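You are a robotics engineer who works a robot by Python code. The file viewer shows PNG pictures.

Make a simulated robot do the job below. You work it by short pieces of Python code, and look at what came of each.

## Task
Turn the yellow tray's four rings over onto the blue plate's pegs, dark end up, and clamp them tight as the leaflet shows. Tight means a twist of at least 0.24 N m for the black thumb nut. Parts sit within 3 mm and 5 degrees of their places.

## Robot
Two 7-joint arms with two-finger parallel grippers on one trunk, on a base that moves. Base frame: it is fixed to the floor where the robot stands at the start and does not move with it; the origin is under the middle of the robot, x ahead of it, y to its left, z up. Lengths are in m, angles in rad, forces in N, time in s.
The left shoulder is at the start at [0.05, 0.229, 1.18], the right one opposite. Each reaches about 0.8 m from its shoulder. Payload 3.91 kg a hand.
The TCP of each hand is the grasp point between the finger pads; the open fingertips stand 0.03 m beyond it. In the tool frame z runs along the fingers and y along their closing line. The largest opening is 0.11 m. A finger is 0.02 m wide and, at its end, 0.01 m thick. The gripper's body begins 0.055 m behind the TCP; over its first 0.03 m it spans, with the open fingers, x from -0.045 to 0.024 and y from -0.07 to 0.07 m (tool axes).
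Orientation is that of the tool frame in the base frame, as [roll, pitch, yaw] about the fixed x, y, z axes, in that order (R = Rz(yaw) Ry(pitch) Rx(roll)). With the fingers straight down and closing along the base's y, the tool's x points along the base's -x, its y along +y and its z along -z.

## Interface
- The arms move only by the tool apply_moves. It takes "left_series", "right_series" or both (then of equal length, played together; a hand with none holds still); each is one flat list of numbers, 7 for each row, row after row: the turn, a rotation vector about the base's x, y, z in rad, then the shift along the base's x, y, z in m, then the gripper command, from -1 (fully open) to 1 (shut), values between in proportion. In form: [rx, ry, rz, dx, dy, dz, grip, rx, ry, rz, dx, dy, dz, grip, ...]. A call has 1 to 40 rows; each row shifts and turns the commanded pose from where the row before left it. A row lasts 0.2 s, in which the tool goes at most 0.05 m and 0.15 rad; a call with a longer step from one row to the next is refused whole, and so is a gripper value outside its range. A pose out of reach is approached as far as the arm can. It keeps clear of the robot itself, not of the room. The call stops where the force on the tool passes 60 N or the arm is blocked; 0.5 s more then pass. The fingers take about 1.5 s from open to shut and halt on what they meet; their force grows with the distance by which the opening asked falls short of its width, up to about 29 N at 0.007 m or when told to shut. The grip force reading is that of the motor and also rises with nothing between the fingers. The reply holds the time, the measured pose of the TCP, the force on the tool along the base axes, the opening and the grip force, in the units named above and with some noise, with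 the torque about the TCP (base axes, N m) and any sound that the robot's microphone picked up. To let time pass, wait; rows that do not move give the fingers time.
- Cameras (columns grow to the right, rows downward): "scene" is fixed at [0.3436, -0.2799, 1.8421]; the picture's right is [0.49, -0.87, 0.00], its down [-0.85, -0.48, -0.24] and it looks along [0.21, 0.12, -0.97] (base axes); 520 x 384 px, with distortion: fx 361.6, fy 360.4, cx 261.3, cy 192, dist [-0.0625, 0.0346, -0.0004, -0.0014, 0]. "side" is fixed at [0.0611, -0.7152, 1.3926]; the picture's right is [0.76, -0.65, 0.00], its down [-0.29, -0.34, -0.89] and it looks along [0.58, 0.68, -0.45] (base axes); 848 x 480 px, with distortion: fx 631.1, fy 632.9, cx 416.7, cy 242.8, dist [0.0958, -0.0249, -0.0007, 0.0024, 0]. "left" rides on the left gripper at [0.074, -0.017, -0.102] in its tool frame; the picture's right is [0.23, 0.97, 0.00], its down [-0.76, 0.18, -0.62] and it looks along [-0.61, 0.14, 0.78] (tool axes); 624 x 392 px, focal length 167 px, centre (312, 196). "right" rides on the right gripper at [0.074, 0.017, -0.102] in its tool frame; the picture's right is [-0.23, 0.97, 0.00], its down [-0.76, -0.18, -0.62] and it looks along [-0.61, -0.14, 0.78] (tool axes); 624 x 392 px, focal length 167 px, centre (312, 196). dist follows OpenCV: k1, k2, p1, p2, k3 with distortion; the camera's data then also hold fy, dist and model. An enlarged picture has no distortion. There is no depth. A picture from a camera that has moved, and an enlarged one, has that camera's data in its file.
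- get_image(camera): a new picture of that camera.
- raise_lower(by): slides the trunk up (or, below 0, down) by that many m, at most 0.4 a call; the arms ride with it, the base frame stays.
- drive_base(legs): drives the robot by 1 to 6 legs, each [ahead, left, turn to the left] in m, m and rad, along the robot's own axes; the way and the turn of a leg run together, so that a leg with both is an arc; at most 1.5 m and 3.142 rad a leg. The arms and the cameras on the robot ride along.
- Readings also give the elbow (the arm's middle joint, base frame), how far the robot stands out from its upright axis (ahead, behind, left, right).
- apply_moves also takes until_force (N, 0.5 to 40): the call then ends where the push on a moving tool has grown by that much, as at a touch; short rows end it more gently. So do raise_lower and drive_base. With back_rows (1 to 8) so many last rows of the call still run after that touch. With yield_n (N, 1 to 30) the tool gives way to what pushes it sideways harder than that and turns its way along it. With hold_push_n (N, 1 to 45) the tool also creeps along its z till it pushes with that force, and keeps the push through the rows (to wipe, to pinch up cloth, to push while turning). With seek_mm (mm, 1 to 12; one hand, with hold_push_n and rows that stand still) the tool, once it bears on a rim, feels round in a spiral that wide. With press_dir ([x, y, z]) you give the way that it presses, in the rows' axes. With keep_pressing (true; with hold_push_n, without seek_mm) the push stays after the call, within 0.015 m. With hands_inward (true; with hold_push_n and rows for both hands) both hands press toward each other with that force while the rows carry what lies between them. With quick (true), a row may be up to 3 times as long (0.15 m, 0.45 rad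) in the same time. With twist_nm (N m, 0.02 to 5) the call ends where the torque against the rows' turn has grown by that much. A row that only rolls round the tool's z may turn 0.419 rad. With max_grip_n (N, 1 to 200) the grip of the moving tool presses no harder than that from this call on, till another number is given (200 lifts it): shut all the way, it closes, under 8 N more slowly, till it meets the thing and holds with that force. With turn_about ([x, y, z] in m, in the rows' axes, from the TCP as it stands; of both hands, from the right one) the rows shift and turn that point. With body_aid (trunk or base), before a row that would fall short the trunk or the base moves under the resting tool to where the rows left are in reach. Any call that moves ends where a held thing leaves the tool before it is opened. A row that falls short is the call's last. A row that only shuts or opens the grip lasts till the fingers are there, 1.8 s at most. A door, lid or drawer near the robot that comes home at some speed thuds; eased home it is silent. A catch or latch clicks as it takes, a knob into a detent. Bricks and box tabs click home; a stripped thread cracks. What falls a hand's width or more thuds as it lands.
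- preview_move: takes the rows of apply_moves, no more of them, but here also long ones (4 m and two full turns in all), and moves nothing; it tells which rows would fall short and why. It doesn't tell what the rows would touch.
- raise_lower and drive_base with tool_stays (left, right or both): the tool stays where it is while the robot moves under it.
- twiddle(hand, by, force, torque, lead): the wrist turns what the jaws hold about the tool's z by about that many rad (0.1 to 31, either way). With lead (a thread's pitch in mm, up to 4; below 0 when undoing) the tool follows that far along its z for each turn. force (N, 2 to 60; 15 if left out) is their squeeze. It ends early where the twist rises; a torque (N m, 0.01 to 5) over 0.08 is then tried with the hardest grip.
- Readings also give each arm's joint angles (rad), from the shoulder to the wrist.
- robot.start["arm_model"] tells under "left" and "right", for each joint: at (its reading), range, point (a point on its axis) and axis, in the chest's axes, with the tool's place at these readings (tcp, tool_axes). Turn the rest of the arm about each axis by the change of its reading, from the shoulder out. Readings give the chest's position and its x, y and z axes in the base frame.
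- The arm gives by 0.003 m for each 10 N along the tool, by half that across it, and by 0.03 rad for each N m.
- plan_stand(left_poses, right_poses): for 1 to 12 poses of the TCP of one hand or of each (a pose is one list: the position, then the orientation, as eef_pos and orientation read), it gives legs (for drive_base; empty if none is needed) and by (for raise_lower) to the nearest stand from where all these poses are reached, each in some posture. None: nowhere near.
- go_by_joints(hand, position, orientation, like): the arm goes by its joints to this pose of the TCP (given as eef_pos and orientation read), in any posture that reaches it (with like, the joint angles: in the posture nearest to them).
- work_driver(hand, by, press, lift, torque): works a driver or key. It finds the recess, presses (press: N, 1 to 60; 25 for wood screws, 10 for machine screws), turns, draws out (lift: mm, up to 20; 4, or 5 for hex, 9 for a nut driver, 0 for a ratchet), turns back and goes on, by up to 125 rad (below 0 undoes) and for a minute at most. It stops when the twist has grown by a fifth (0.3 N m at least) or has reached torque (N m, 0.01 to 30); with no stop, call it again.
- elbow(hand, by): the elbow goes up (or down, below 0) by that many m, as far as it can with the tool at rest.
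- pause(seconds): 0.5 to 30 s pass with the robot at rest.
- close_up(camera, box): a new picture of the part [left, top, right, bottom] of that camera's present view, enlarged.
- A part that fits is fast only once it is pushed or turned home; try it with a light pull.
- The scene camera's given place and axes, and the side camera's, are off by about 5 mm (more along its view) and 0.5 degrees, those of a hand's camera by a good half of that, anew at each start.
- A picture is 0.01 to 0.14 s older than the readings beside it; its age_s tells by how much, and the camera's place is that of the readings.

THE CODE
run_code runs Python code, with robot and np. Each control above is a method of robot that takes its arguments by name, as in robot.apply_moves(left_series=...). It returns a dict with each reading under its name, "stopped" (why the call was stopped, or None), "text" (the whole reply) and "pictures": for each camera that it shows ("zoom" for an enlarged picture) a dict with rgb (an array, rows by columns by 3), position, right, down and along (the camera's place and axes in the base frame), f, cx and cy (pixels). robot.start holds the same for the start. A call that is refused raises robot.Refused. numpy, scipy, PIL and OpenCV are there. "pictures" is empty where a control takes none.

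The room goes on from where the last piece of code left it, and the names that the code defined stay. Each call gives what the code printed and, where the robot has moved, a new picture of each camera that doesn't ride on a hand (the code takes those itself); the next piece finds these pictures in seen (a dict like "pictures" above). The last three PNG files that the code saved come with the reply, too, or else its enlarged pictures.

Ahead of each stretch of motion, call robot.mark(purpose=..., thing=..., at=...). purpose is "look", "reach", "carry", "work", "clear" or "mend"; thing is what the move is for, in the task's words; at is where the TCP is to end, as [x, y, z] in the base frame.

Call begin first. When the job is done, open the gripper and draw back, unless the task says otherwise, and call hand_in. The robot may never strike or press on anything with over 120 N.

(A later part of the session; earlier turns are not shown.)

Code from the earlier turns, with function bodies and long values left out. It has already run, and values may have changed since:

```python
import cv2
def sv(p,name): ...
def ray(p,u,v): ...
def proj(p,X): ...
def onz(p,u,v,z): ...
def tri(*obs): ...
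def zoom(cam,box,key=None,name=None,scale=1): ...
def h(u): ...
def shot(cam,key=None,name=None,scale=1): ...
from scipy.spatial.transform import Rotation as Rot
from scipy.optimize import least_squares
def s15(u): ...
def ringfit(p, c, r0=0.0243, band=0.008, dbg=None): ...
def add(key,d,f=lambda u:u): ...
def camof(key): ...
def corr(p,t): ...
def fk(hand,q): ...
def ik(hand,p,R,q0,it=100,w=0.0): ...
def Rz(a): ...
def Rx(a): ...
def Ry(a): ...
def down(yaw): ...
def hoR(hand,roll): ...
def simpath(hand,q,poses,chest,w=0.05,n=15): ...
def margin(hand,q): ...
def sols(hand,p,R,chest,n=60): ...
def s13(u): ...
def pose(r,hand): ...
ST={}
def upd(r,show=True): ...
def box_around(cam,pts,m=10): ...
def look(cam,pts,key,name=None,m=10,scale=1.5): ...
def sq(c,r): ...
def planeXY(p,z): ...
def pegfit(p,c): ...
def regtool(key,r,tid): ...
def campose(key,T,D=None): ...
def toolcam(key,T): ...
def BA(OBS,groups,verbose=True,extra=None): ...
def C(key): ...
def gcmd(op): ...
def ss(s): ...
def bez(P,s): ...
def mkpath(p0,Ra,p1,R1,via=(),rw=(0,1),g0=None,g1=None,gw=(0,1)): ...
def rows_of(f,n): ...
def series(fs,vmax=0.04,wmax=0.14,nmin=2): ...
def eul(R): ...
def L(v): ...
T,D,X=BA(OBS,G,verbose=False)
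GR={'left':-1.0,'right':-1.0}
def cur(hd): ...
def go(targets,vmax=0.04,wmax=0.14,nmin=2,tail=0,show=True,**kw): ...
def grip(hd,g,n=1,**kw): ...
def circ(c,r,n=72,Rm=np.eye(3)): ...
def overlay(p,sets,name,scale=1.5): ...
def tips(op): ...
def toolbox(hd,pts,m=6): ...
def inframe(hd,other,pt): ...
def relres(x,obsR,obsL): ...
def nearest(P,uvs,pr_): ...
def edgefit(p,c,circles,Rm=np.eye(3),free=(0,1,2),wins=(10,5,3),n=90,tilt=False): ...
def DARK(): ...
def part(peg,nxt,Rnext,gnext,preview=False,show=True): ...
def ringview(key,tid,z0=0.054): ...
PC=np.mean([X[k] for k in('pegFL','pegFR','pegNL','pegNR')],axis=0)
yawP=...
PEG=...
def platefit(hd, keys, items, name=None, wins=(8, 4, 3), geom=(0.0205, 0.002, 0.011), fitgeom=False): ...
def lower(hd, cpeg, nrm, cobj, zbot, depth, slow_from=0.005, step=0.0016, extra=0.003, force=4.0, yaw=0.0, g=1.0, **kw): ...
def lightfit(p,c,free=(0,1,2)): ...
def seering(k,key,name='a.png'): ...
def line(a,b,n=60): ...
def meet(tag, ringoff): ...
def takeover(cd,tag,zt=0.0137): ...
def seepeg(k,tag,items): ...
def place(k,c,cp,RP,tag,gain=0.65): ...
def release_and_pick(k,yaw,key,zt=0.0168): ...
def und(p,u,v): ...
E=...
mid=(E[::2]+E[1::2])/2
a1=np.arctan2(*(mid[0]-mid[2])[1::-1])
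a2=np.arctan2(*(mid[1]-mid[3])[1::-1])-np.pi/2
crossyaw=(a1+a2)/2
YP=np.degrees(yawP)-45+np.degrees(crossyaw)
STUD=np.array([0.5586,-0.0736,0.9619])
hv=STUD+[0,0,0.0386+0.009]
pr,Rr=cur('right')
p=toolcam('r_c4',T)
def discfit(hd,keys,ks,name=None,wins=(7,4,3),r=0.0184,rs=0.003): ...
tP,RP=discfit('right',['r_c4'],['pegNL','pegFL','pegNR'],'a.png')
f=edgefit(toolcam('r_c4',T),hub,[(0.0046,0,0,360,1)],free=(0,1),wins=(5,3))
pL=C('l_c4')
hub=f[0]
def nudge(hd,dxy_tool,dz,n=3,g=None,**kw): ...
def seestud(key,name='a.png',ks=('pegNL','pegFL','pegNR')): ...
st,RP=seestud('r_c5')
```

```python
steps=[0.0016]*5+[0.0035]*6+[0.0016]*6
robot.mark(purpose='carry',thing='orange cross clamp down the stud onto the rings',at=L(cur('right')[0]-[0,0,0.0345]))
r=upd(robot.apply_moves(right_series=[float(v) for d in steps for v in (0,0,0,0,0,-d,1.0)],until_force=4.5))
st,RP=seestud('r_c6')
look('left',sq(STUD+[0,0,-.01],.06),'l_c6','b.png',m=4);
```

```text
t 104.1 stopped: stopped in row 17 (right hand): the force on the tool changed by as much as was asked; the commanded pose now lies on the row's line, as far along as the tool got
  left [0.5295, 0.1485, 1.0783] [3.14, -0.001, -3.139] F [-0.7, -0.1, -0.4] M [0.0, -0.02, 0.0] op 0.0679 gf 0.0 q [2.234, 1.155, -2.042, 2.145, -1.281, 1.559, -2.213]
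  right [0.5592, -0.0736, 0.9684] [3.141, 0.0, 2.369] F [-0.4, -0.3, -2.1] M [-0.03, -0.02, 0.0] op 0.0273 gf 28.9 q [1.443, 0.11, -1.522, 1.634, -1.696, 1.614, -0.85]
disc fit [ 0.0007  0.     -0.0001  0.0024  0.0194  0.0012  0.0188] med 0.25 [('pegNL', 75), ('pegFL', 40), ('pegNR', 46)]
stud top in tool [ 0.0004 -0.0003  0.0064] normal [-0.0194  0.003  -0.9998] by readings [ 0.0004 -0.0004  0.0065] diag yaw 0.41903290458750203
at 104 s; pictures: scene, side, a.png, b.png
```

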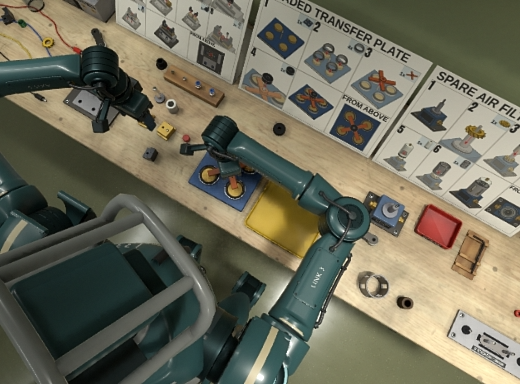

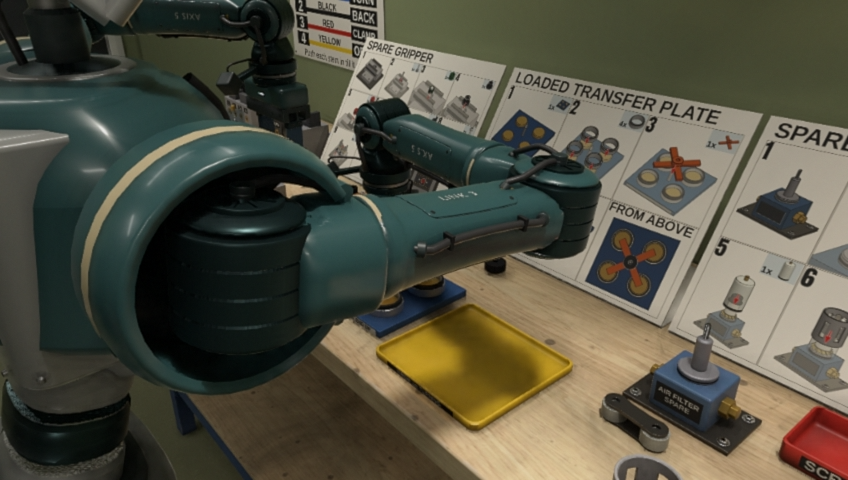

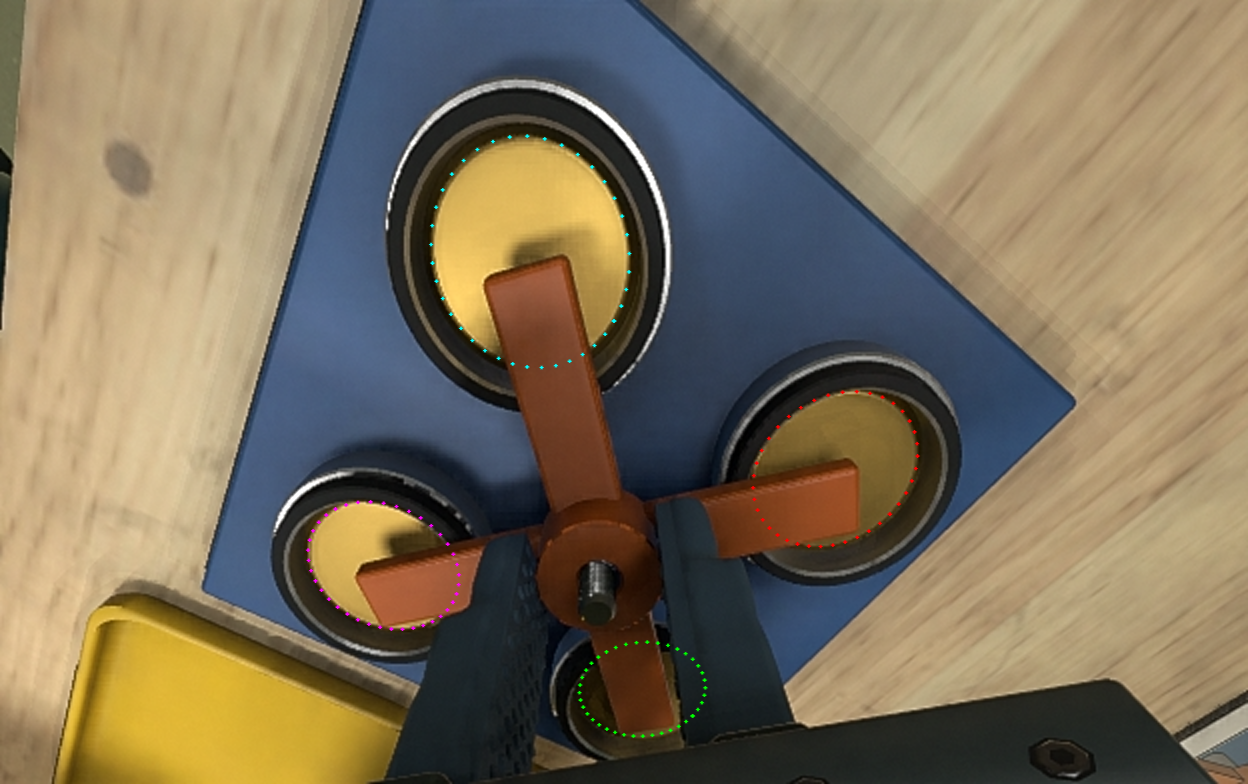

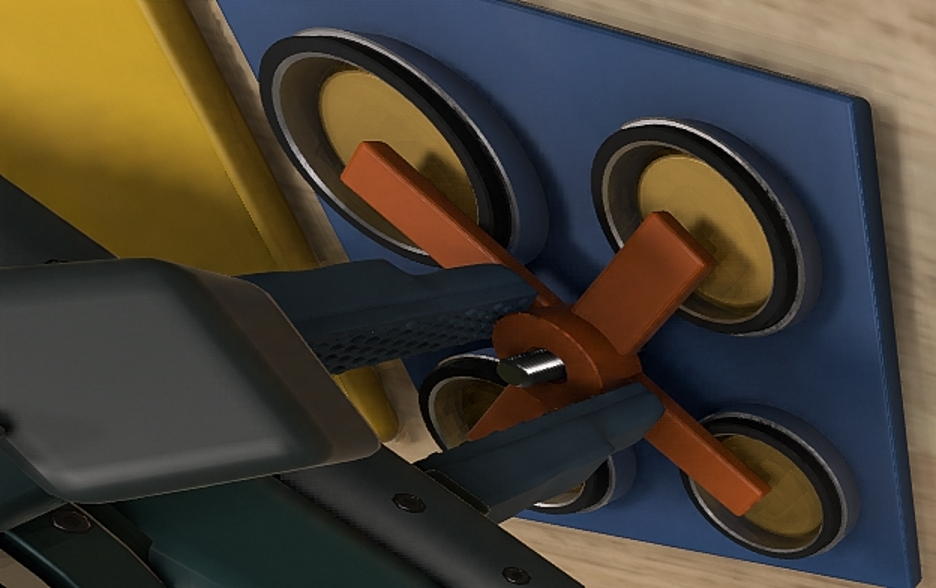

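```python
NUT=np.array([0.7307,-0.1298,0.9188])
pr,Rr=cur('right')
robot.mark(purpose='clear',thing='orange cross clamp',at=L(pr))
grip('right',gcmd(0.040))
hv=NUT+[0,0,0.056]; pr,Rr=cur('right')
robot.mark(purpose='reach',thing='black thumb nut',at=L(hv))
r=go({'right':dict(p=hv,R=down(-15),via=[pr+[0,0,0.06],pr+[0,0,0.10],hv+[0,0,0.06]],rw=(0.3,0.9),g=gcmd(0.052),gw=(0.4,0.7))},vmax=0.035)
pr,Rr=cur('right'); c0=Rr.T@(NUT-pr); print(c0)
zoom('right',toolbox('right',sq(c0,.025)),'r_n1'); regtool('r_n1',ST,'n1')
p=toolcam('r_n1',T)
def nutfit(p,c0,free=(0,1,2)): return edgefit(p,c0,[(0.0172,0.001,110,250,1),(0.0172,0.013,-65,65,1)],free=free,wins=(14,7,3))
f=nutfit(p,c0,(0,1)); print(f)
q=dict(p); q['rgb']=(255*(np.asarray(p['rgb'])/255.)**0.55)
overlay(q,[circ(f[0],0.0172),circ(f[0],0.0048,24),circ(f[0]+[0,0,.0135],0.0172)],'a.png',1.5)
look('left',sq(STUD+[0,0,-.008],.008),'l_stud','b.png',m=4); regtool('l_stud',ST,'n1')
zoom('scene',[180,128,285,215],'sc_p5','c.png',2);
```

```text
t 104.7 stopped: None
  left [0.5295, 0.1485, 1.0783] [3.14, 0.001, -3.139] F [0.7, -0.3, -0.1] M [-0.02, -0.02, 0.01] op 0.0679 gf 0.0 q [2.234, 1.155, -2.044, 2.145, -1.281, 1.559, -2.213]
  right [0.5594, -0.0735, 0.9684] [3.141, 0.0, 2.369] F [-0.2, 1.0, -0.3] M [0.0, 0.0, 0.02] op 0.0402 gf 0.0 q [1.443, 0.11, -1.522, 1.634, -1.696, 1.614, -0.852]
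t 107.9 stopped: None
  left [0.5294, 0.1485, 1.0783] [3.14, -0.001, -3.139] F [-0.1, -0.1, -0.2] M [0.03, 0.03, 0.0] op 0.0679 gf 0.1 q [2.255, 1.152, -2.04, 2.136, -1.262, 1.573, -2.217]
  right [0.7318, -0.1274, 0.9746] [-3.138, 0.002, 2.877] F [-0.1, 0.1, -0.7] M [-0.04, 0.01, 0.03] op 0.0522 gf 0.1 q [1.508, 0.026, -1.496, 0.915, -1.67, 1.593, -1.993]
[ 0.0005 -0.0024  0.0558]
(array([ 0.0006, -0.0036,  0.0558]), array([0., 0.]), 0.6750918070790288, 66)
at 108 s; pictures: scene, side, a.png, b.png, c.png
```

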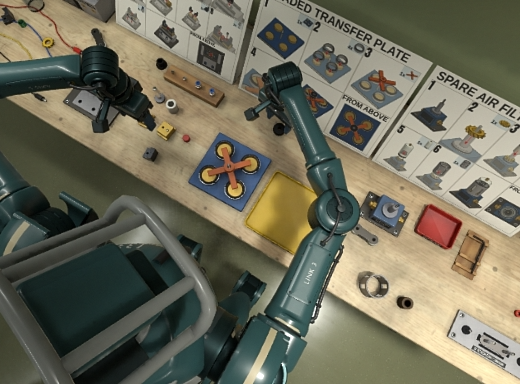

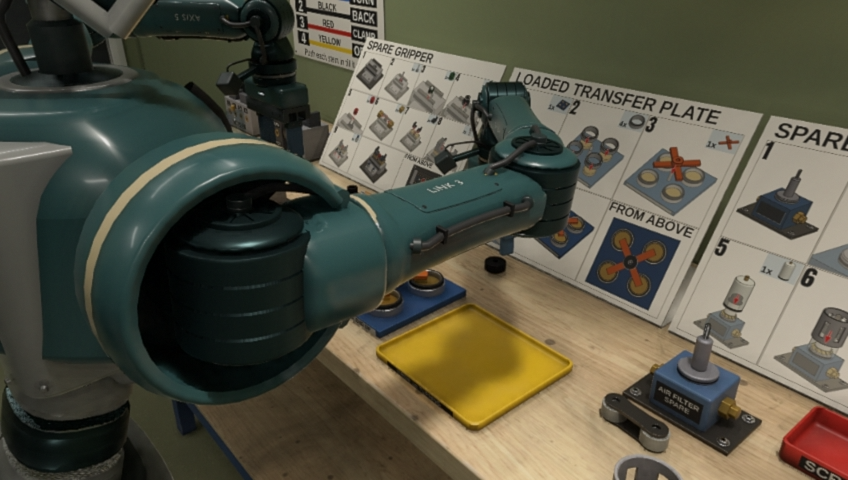

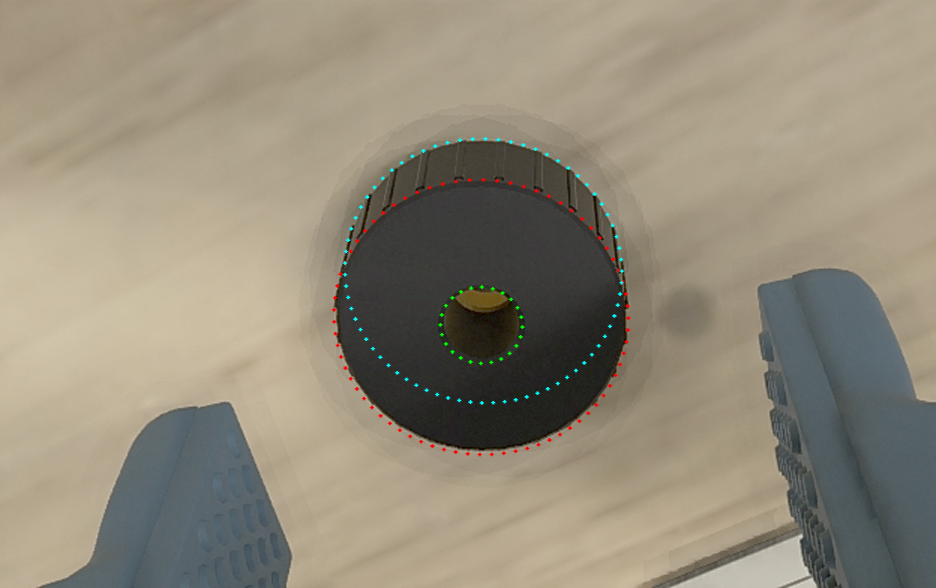

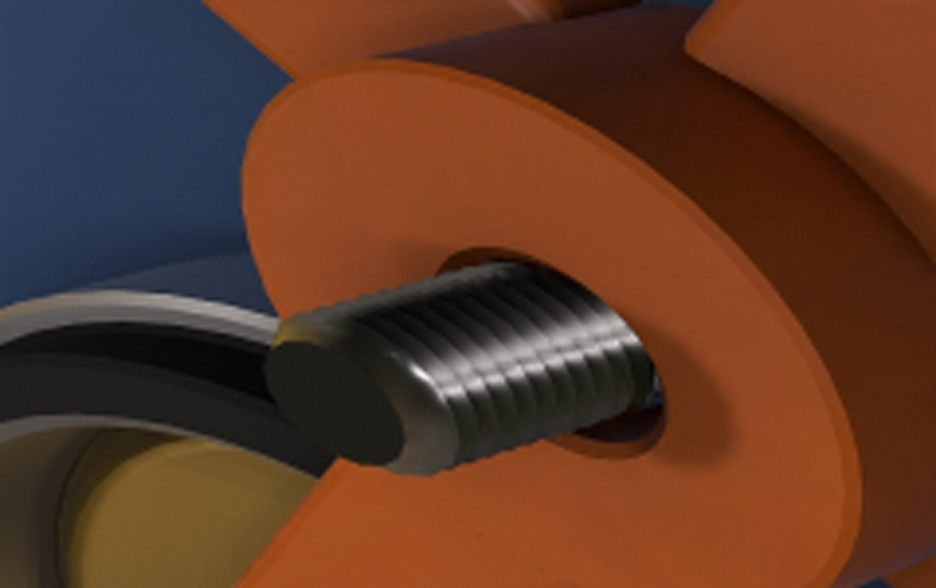

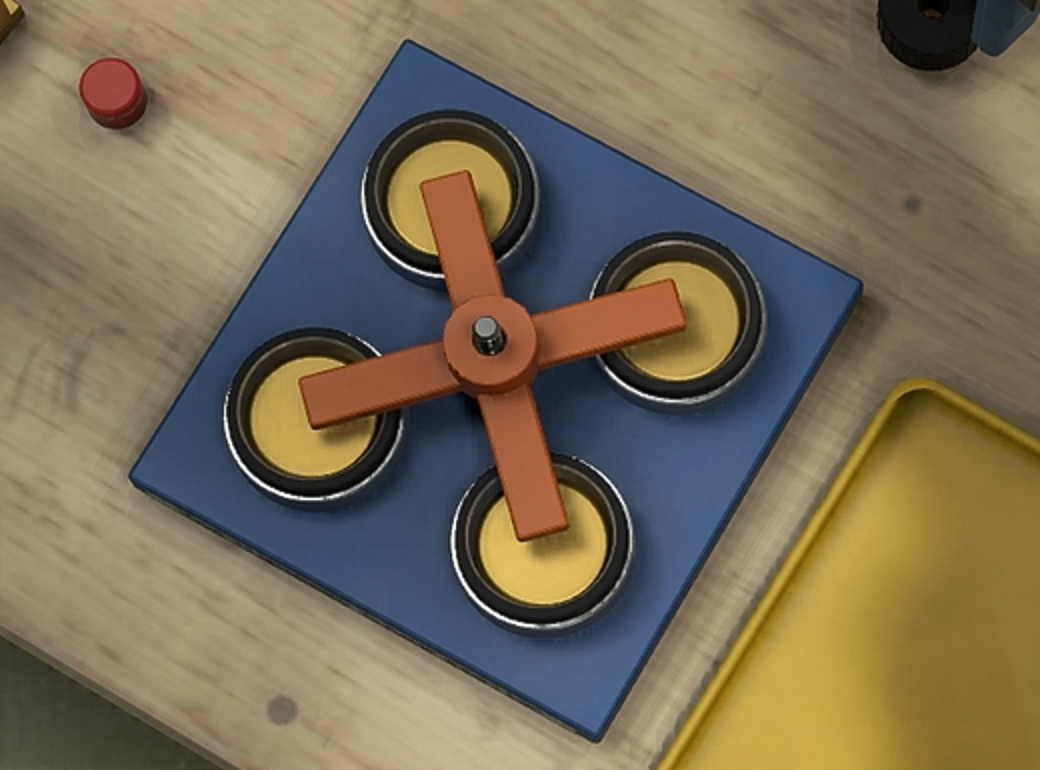

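```python
d=Rr@f[0]; gp=np.r_[pr[:2]+0.65*d[:2],pr[2]-0.0385]
robot.mark(purpose='reach',thing='black thumb nut',at=L(gp))
r=go({'right':dict(p=gp,R=down(-15),via=[np.r_[gp[:2],pr[2]-0.015]])},vmax=0.012)
zoom('right',toolbox('right',sq([0,0,.02],.025)),'r_n2'); p=toolcam('r_n2',T)
def nutfit(p,c0,free=(0,1,2),wins=(14,7,3)): return edgefit(p,c0,[(0.0168,0.001,130,230,1),(0.0168,0.013,-55,55,1)],free=free,wins=wins)
f=nutfit(p,[0,0,0.017],(0,1),(25,10,4)); print(f)
def shownut(p,c,name):
    q=dict(p); q['rgb']=(255*(np.asarray(p['rgb'])/255.)**0.55)
    overlay(q,[circ(c,0.0168),circ(c,0.0048,24),circ(c+[0,0,.013],0.0168)],name,1.5)
shownut(p,f[0],'a.png')
if not r['stopped'] and np.linalg.norm(ST['right_contact_force'])<2.6 and abs(f[0][0])<0.0015 and abs(f[0][1])<0.003:
    grip('right',1.0)
    zoom('right',toolbox('right',sq([0,0,.02],.025)),'r_n3'); p=toolcam('r_n3',T)
    f=nutfit(p,f[0]*[1,0,1],(0,1)); print(f,nutfit(p,f[0])); shownut(p,f[0],'b.png')
```

```text
t 109.3 stopped: None
  left [0.5295, 0.1485, 1.0783] [3.14, 0.001, -3.139] F [0.4, -0.1, -0.3] M [-0.01, -0.01, -0.01] op 0.0679 gf 0.0 q [2.255, 1.152, -2.04, 2.136, -1.262, 1.573, -2.217]
  right [0.7296, -0.1335, 0.9363] [3.134, 0.002, 2.878] F [0.0, 0.5, -0.3] M [-0.02, 0.02, -0.02] op 0.0522 gf 0.0 q [1.443, 0.049, -1.52, 0.937, -1.696, 1.524, -1.991]
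(array([-0.0001,  0.0017,  0.017 ]), array([0., 0.]), 1.4178705163196117, 49)
t 110.0 stopped: None
  left [0.5294, 0.1485, 1.0783] [3.14, 0.001, -3.139] F [0.9, -0.3, 0.0] M [0.0, 0.0, -0.02] op 0.0679 gf 0.1 q [2.255, 1.152, -2.04, 2.136, -1.262, 1.573, -2.217]
  right [0.7295, -0.1334, 0.9362] [3.134, 0.002, 2.878] F [-0.6, 0.6, 0.8] M [0.02, -0.01, -0.04] op 0.0327 gf 29.1 q [1.443, 0.049, -1.522, 0.937, -1.696, 1.524, -1.991]
(array([-0.0001,  0.0004,  0.017 ]), array([0., 0.]), 1.1305456083052063, 36) (array([0.0012, 0.0002, 0.0146]), array([0., 0.]), 0.22101940344738413, 50)
at 110 s; pictures: scene, side, a.png, b.png
```

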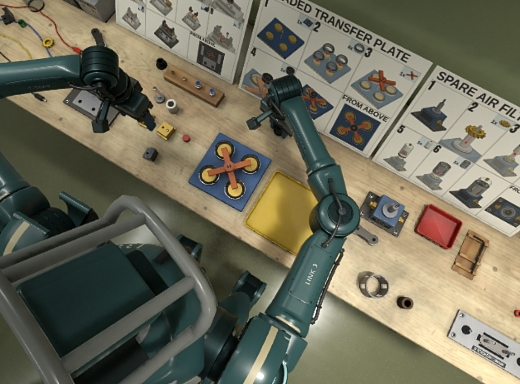

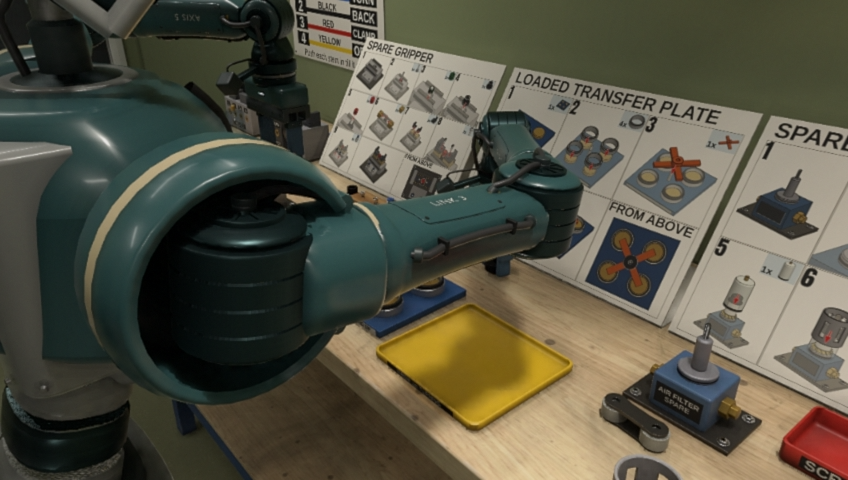

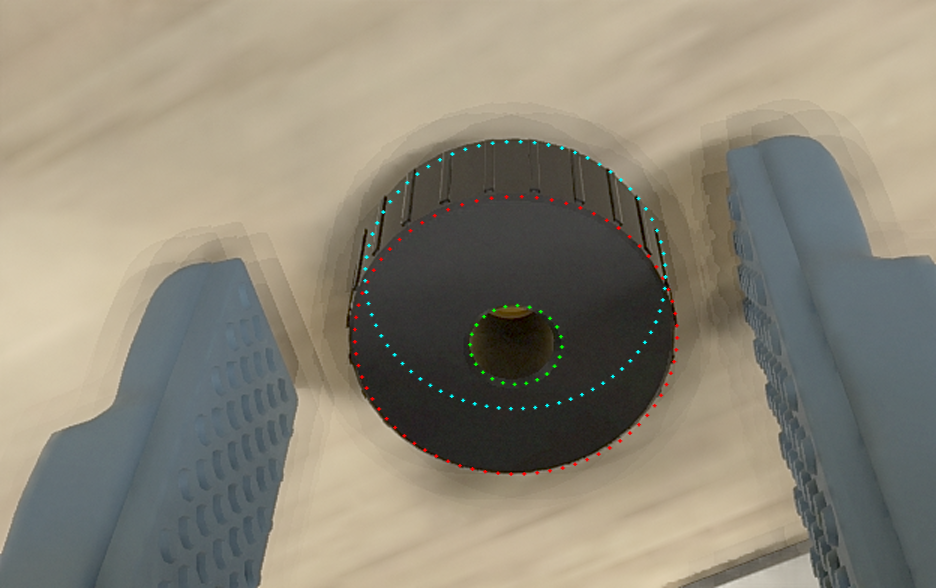

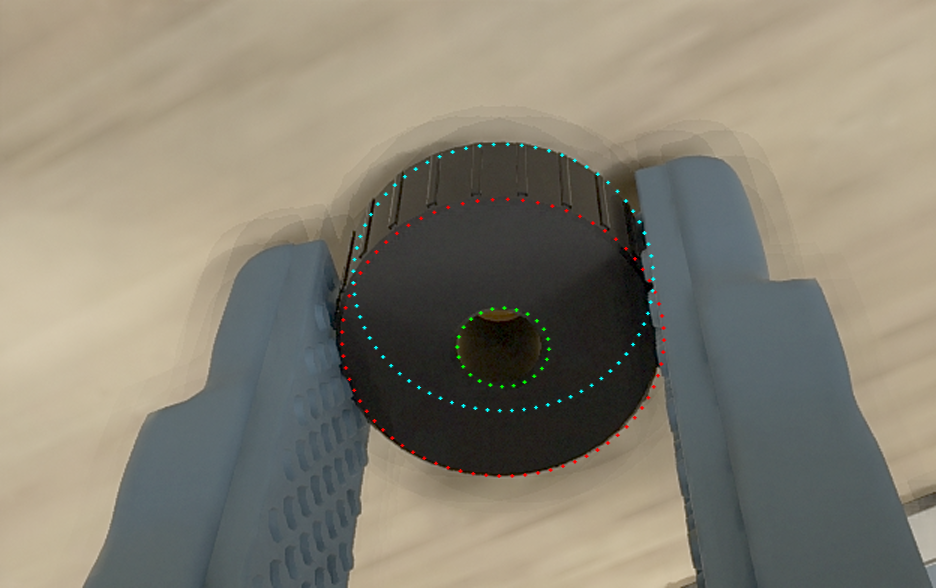

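```python
nut=np.array([0.0,0.0,0.017]); ZB=0.0368
hv=STUD+[0,0,ZB+0.010]; pr,Rr=cur('right')
tg={'right':dict(p=hv,R=down(50),via=[pr+[0,0,0.03],pr+[0,0,0.12],hv+[0,0,0.025]],rw=(0.15,0.9))}
s=series({'right':mkpath(pr,Rr,hv,down(50),via=tg['right']['via'],rw=(0.15,0.9),g0=1,g1=1)},0.035)
pv=robot.preview_move(right_series=s['right_series']+[0,0,0,0,0,-0.012,1]+[0,0,-0.4,0,0,0,1]*12)['text']; print(pv)
if 'every row' in pv:
    robot.mark(purpose='carry',thing='black thumb nut onto the stud',at=L(hv))
    r=go(tg,vmax=0.035)
    st,RP=seestud('r_n4',ks=('pegNL','pegFR','pegNR'))
    zoom('right',toolbox('right',sq([0,0,.03],.03)),'r_n5'); p=toolcam('r_n5',T)
    f=nutfit(p,nut,(0,1),(6,3)); print(f)
    q=dict(p); q['rgb']=(255*(np.asarray(p['rgb'])/255.)**0.6)
    overlay(q,[circ(f[0],0.0168),circ(f[0],0.0045,24),circ(st+[0,0,0.015],0.014),circ(st,0.003,16)],'b.png',1.5)
    look('left',sq(STUD+[0,0,.01],.03),'l_n4','c.png',m=4); regtool('l_n4',ST,'n4')
```

```text
every row is in reach
t 113.0 stopped: None
  left [0.5294, 0.1485, 1.0784] [3.14, 0.001, -3.139] F [0.0, -0.1, 0.2] M [-0.01, -0.01, 0.05] op 0.0679 gf 0.1 q [2.255, 1.152, -2.04, 2.136, -1.262, 1.573, -2.217]
  right [0.5576, -0.0722, 1.0101] [-3.14, -0.002, -2.266] F [-0.4, -0.5, -0.3] M [0.01, -0.04, 0.01] op 0.0326 gf 29.4 q [1.545, 0.101, -1.477, 1.637, -1.59, 1.665, -2.484]
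disc fit [ 0.0007 -0.001  -0.     -0.0001  0.      0.0007  0.019 ] med 0.24 [('pegNL', 69), ('pegFR', 58), ('pegNR', 54)]
stud top in tool [ 0.001  -0.0026  0.0482] normal [ 0.002  -0.0017 -1.    ] by readings [ 0.0003 -0.0016  0.0482] diag yaw 94.8214728474758
(array([-0.0004,  0.0004,  0.017 ]), array([0., 0.]), 1.2459827432148962, 39)
at 113 s; pictures: scene, side, a.png, b.png, c.png
```

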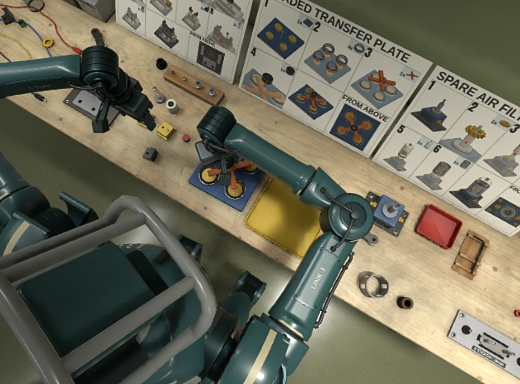

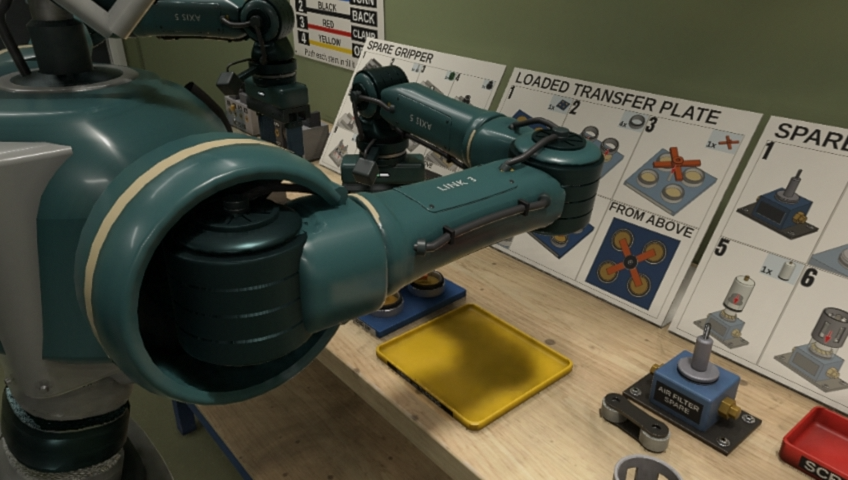

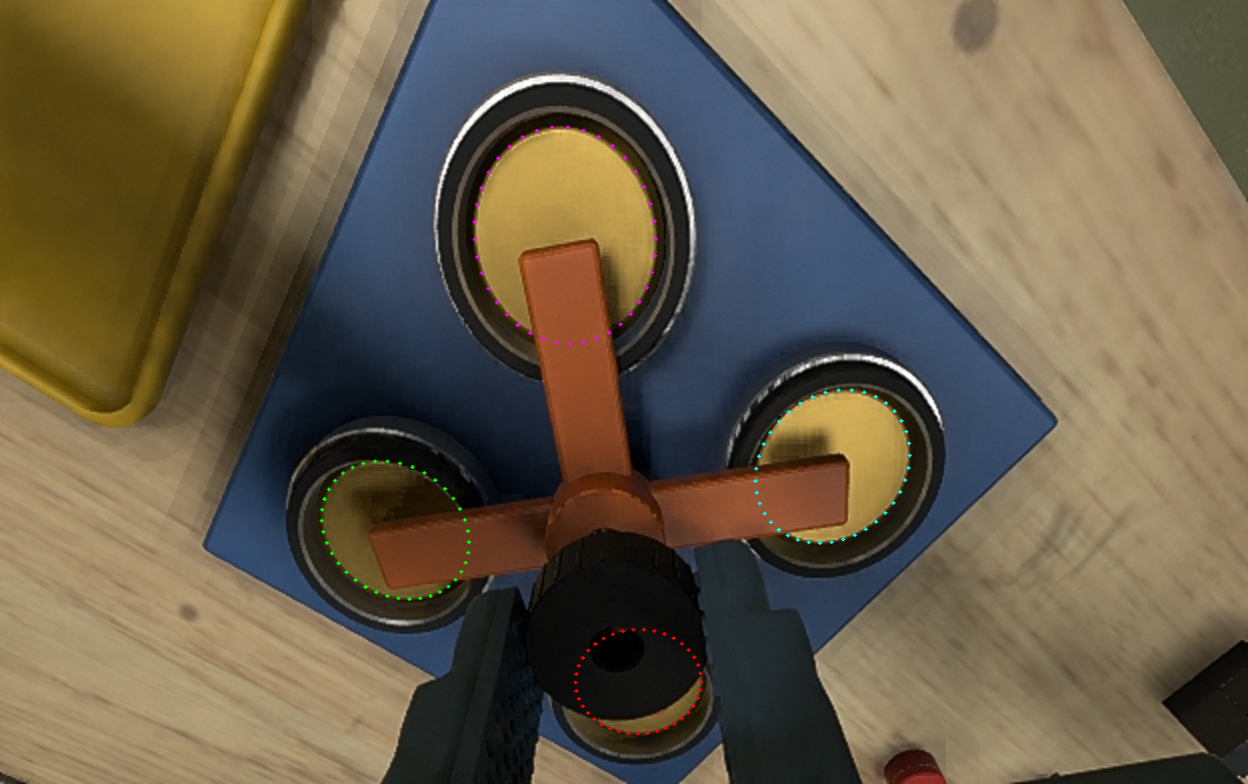

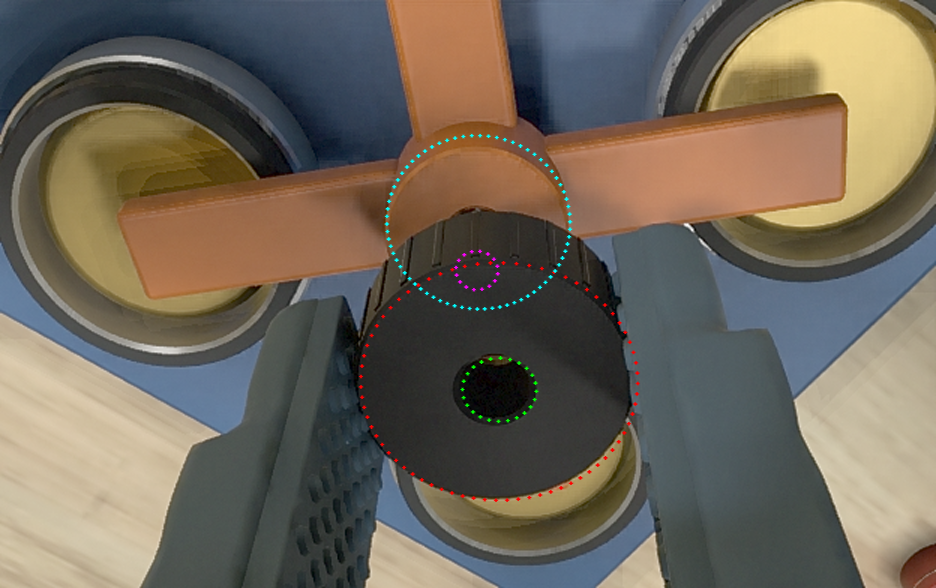

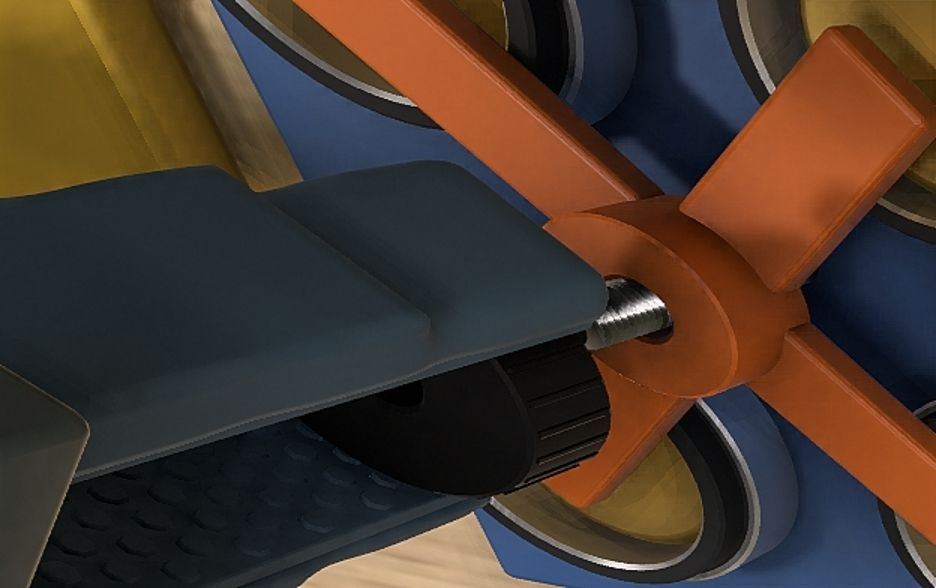

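```python
nut=np.array([-0.0003,-0.0002,0.017])
nudge('right',0.6*(st-nut)[:2],-0.008)
st,RP=seestud('r_n6',ks=('pegNL','pegFR','pegNR')); print('error',(st-nut)[:2])
zoom('right',toolbox('right',sq([0,0,.03],.03)),'r_n7'); p=toolcam('r_n7',T)
f=edgefit(p,nut,[(0.0048,0,0,360,1)],free=(0,1),wins=(6,3)); print(f)
q=dict(p); q['rgb']=(255*(np.asarray(p['rgb'])/255.)**0.6)
overlay(q,[circ(f[0],0.0168),circ(f[0],0.0048,24),circ(st+[0,0,0.015],0.014)],'b.png',1.5)
```

```text
t 113.9 stopped: None
  left [0.5295, 0.1485, 1.0783] [3.14, -0.001, -3.139] F [-1.2, -0.5, 0.2] M [0.01, -0.03, 0.02] op 0.0679 gf 0.0 q [2.255, 1.152, -2.04, 2.136, -1.262, 1.573, -2.217]
  right [0.5583, -0.0736, 1.0022] [-3.14, -0.002, -2.266] F [0.0, 0.2, 0.3] M [0.03, -0.04, 0.0] op 0.0326 gf 28.8 q [1.532, 0.105, -1.489, 1.635, -1.604, 1.653, -2.487]
disc fit [ 0.0019 -0.0008 -0.     -0.      0.0004  0.001   0.019 ] med 0.26 [('pegNL', 68), ('pegFR', 59), ('pegNR', 58)]
stud top in tool [ 0.0016 -0.0009  0.0403] normal [ 0.0016 -0.0016 -1.    ] by readings [-0.0003 -0.0002  0.0403] diag yaw 94.84172932981981
error [ 0.0019 -0.0007]
(array([-0.0005, -0.0002,  0.017 ]), array([0., 0.]), 0.7798504448407988, 90)
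at 114 s; pictures: scene, side, a.png, b.png
```

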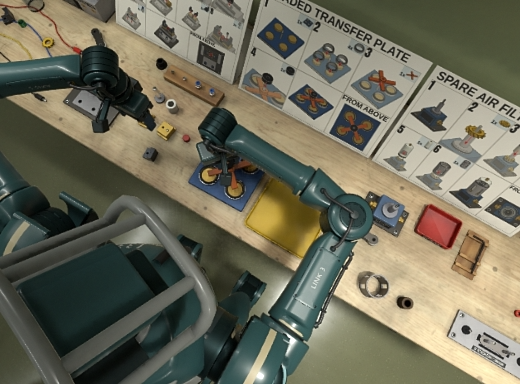

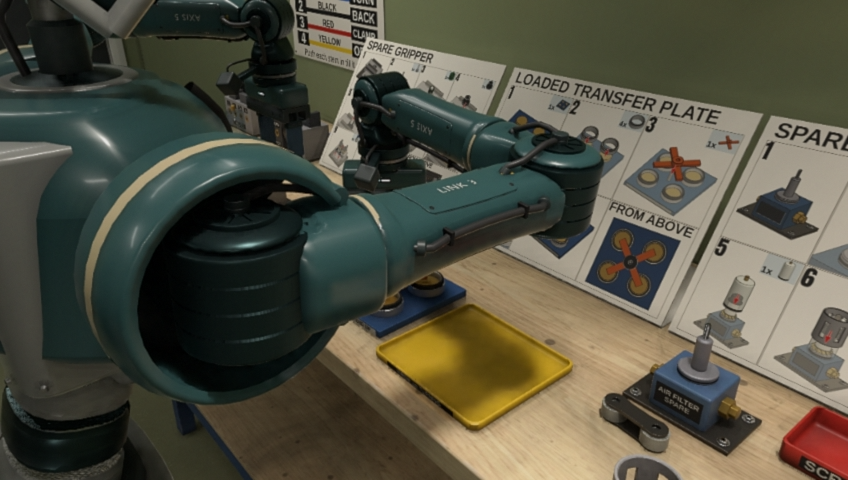

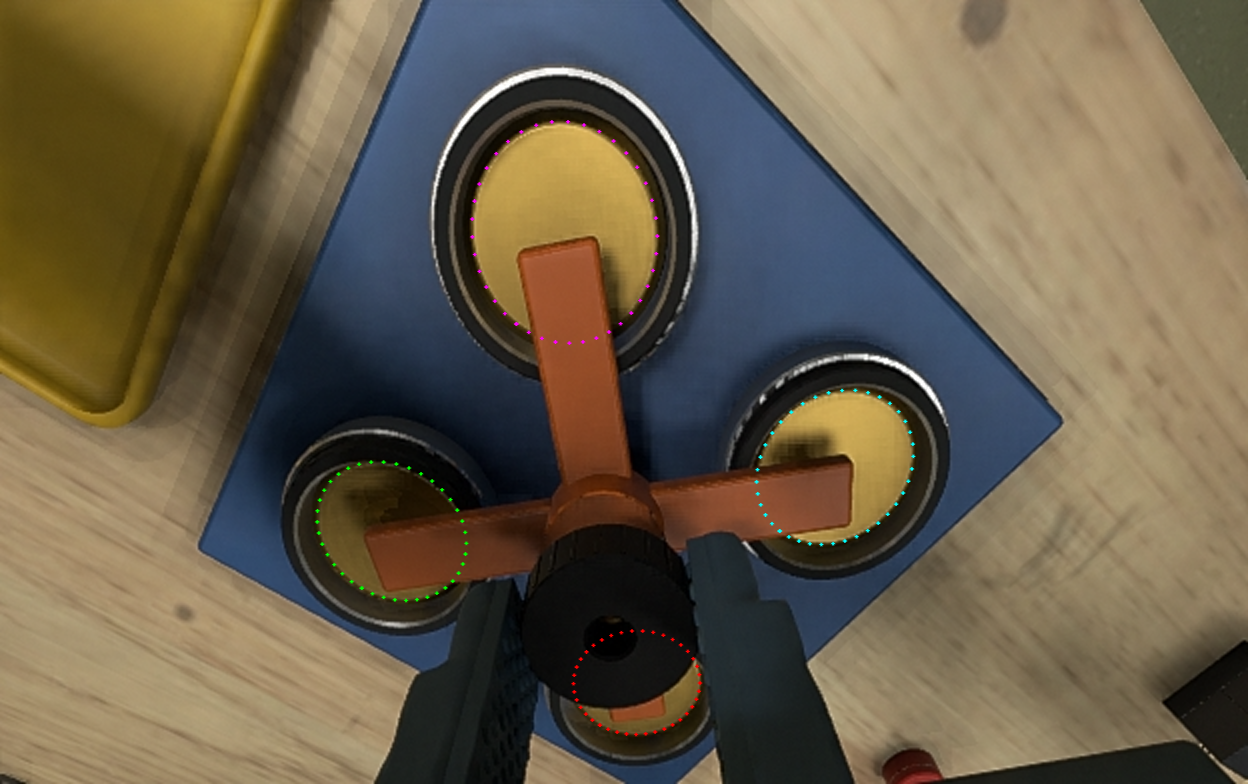

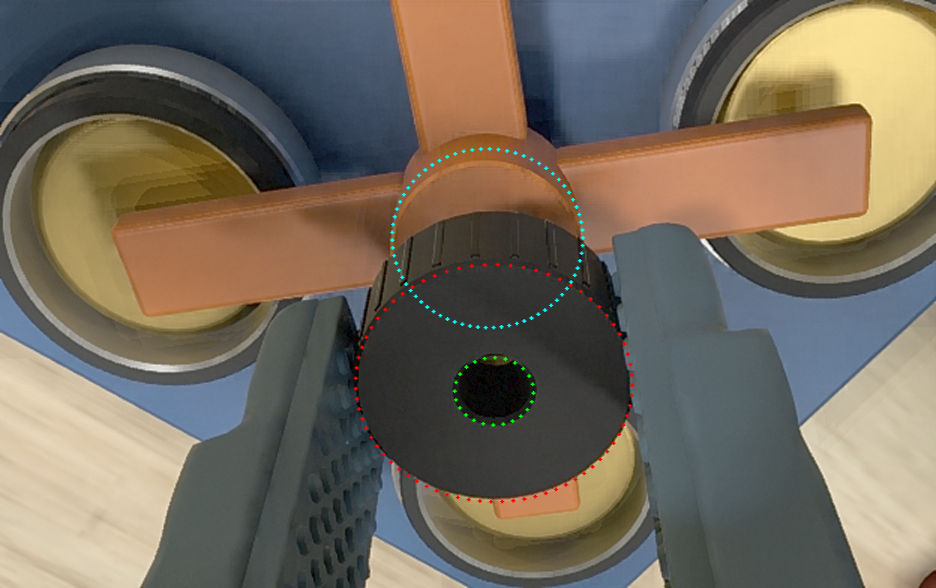

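```python
pr,Rr=cur('right'); d=Rr@np.array([0.0005,-0.0005,0]); d[2]=0
rows=[np.r_[0,0,0,d+[0,0,-0.001],1.0]]+[np.r_[0,0,0,0,0,-0.0012,1.0]]*11
robot.mark(purpose='carry',thing='black thumb nut onto the stud',at=L(pr-[0,0,0.005]))
r=upd(robot.apply_moves(right_series=[float(v) for v in np.ravel(rows)],until_force=3.5)); print(r['text'][-250:])
st,RP=seestud('r_n8',ks=('pegNL','pegFR','pegNR'))
look('left',sq(STUD+[0,0,.005],.03),'l_n8','c.png',m=4);
```

```text
t 116.7 stopped: stopped in row 12 (right hand): the force on the tool changed by as much as was asked; the commanded pose now lies on the row's line, as far along as the tool got
  left [0.5293, 0.1485, 1.0783] [3.14, -0.001, -3.139] F [0.5, 0.2, -0.2] M [0.02, 0.0, 0.0] op 0.0679 gf 0.1 q [2.255, 1.152, -2.04, 2.136, -1.262, 1.573, -2.217]
  right [0.5584, -0.0745, 0.9908] [3.141, -0.002, -2.266] F [-1.1, -0.6, 0.9] M [0.02, 0.03, -0.03] op 0.0326 gf 29.2 q [1.515, 0.112, -1.504, 1.641, -1.621, 1.635, -2.489]
-0.1294, 1.1787]
chest axes: [[1.0, 0.0, 0.0001], [0.0, 1.0, 0.0], [-0.0001, 0.0, 1.0]]
stopped in row 12 (right hand): the force on the tool changed by as much as was asked; the commanded pose now lies on the row's line, as far along as the tool got
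disc fit [ 0.0014 -0.0005  0.0001  0.0001  0.0005  0.0008  0.019 ] med 0.24 [('pegNL', 59), ('pegFR', 54), ('pegNR', 57)]
stud top in tool [ 0.0005 -0.      0.029 ] normal [ 0.0015  0.0007 -1.    ] by readings [-0.0009  0.0004  0.0289] diag yaw 94.8297651148818
at 117 s; pictures: scene, side, a.png, c.png
```

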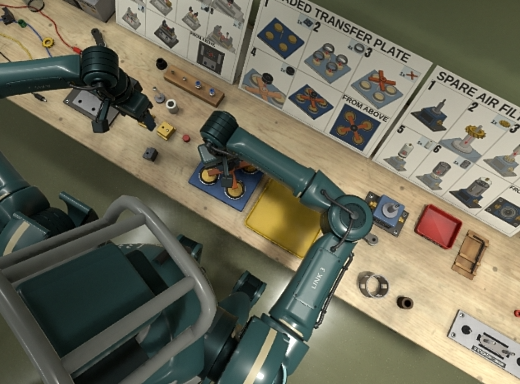

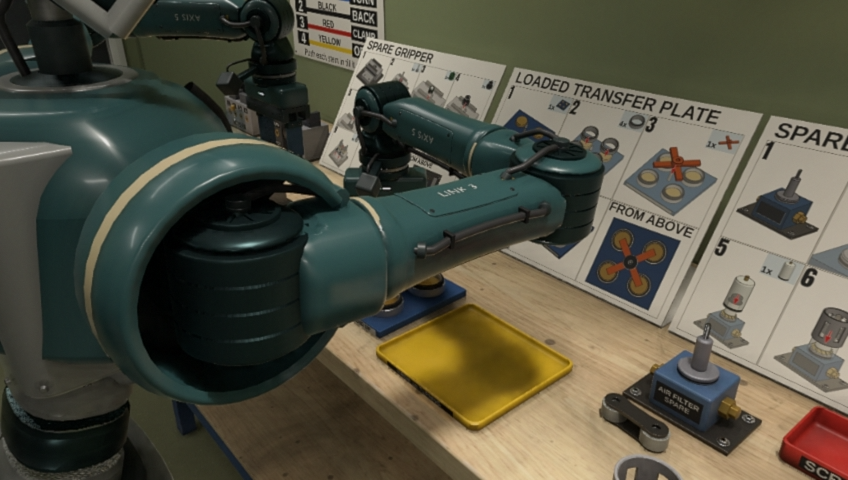

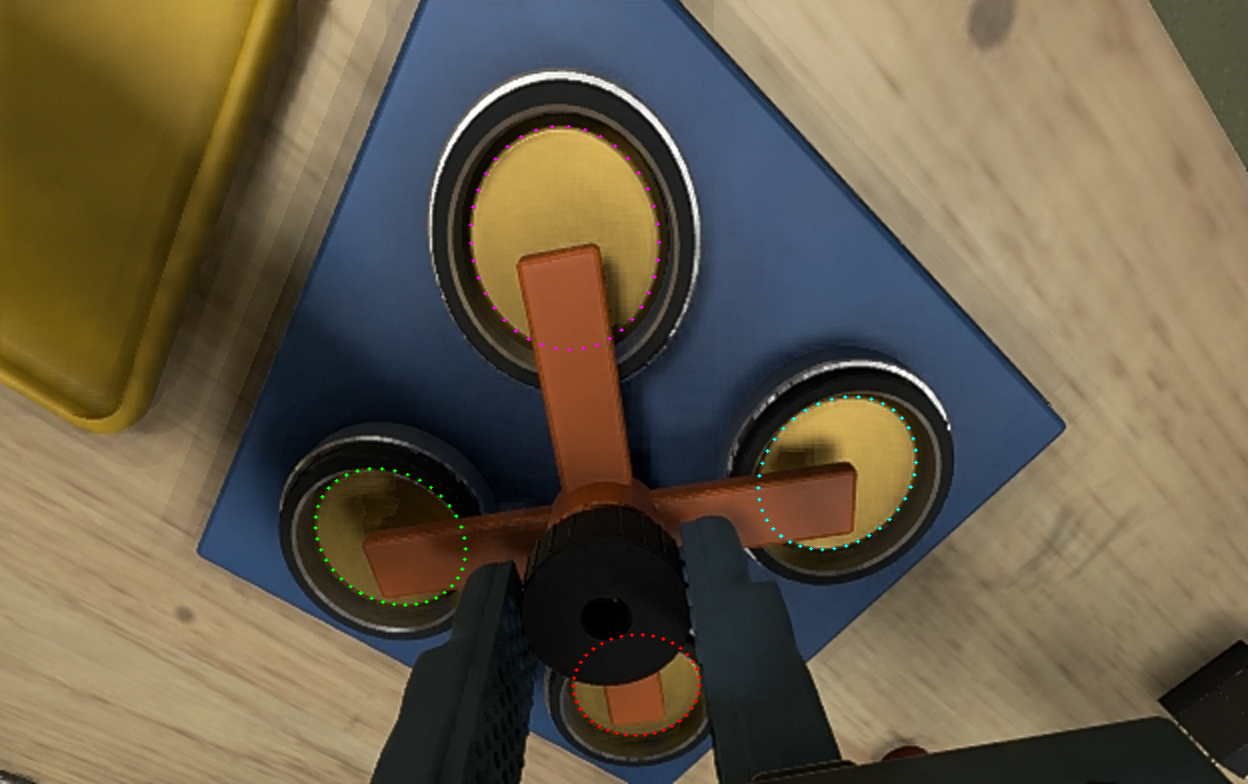

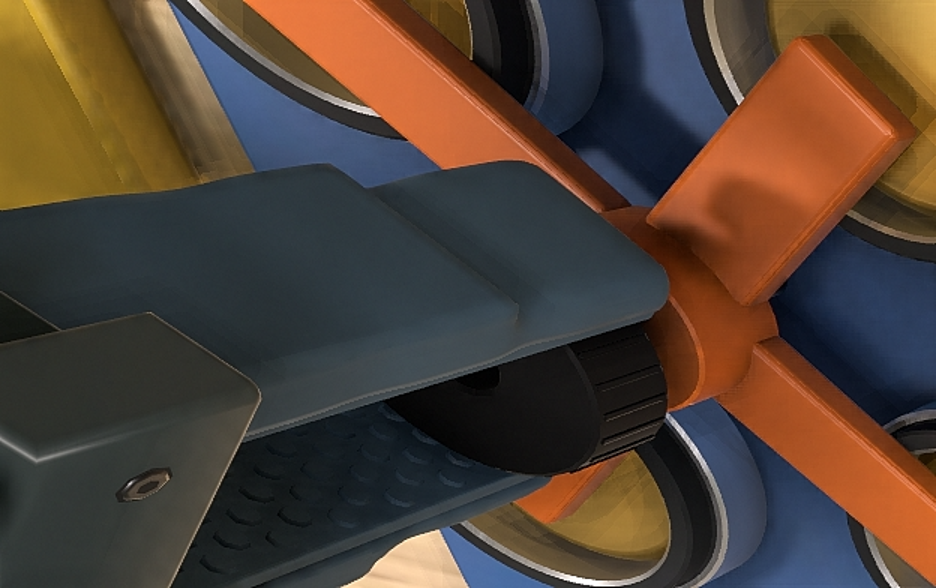

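```python
pr,Rr=cur('right'); z0=pr[2]; ax=Rr[:,2]
robot.mark(purpose='work',thing='black thumb nut, started on its thread',at=L(pr-[0,0,0.001]))
angs=[0.2,0.35]+[0.4]*11+[0.2]
r=upd(robot.apply_moves(right_series=[float(v) for a in angs for v in np.r_[ax*a,0,0,0,1.0]],hold_push_n=4,twist_nm=0.18)); print(r['text'][-400:])
zoom('right',toolbox('right',sq([0,0,.04],.07)),'r_n9','a.png',1.5)
look('left',sq(STUD+[0,0,.005],.03),'l_n9','c.png',m=4);
```

```text
t 120.3 stopped: None
  left [0.5294, 0.1484, 1.0784] [3.14, 0.001, -3.139] F [0.4, 0.6, 0.3] M [0.01, 0.01, 0.03] op 0.0679 gf 0.0 q [2.255, 1.152, -2.04, 2.136, -1.262, 1.573, -2.217]
  right [0.5591, -0.0743, 0.9899] [-3.139, -0.004, -1.132] F [0.9, -2.1, 2.2] M [0.03, 0.04, 0.05] op 0.0326 gf 29.0 q [1.417, 0.099, -1.403, 1.642, -1.719, 1.733, 2.651]
, 0.099, -1.403, 1.642, -1.719, 1.733, 2.651]
right_elbow: [0.5248, -0.3656, 1.1347]
right joints allow a turn about the tool's z of: [0.349, -5.585]
trunk travel left (down, up): [-0.399, 0.104]
robot x, y, heading: [0.167, -0.1265, -0.0]
stands out: [0.454, 0.295, 0.573, 0.295]
chest position: [0.1657, -0.1296, 1.1787]
chest axes: [[1.0, 0.0, 0.0001], [0.0, 1.0, 0.0002], [-0.0001, -0.0002, 1.0]]
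at 120 s; pictures: scene, side, a.png, c.png
```

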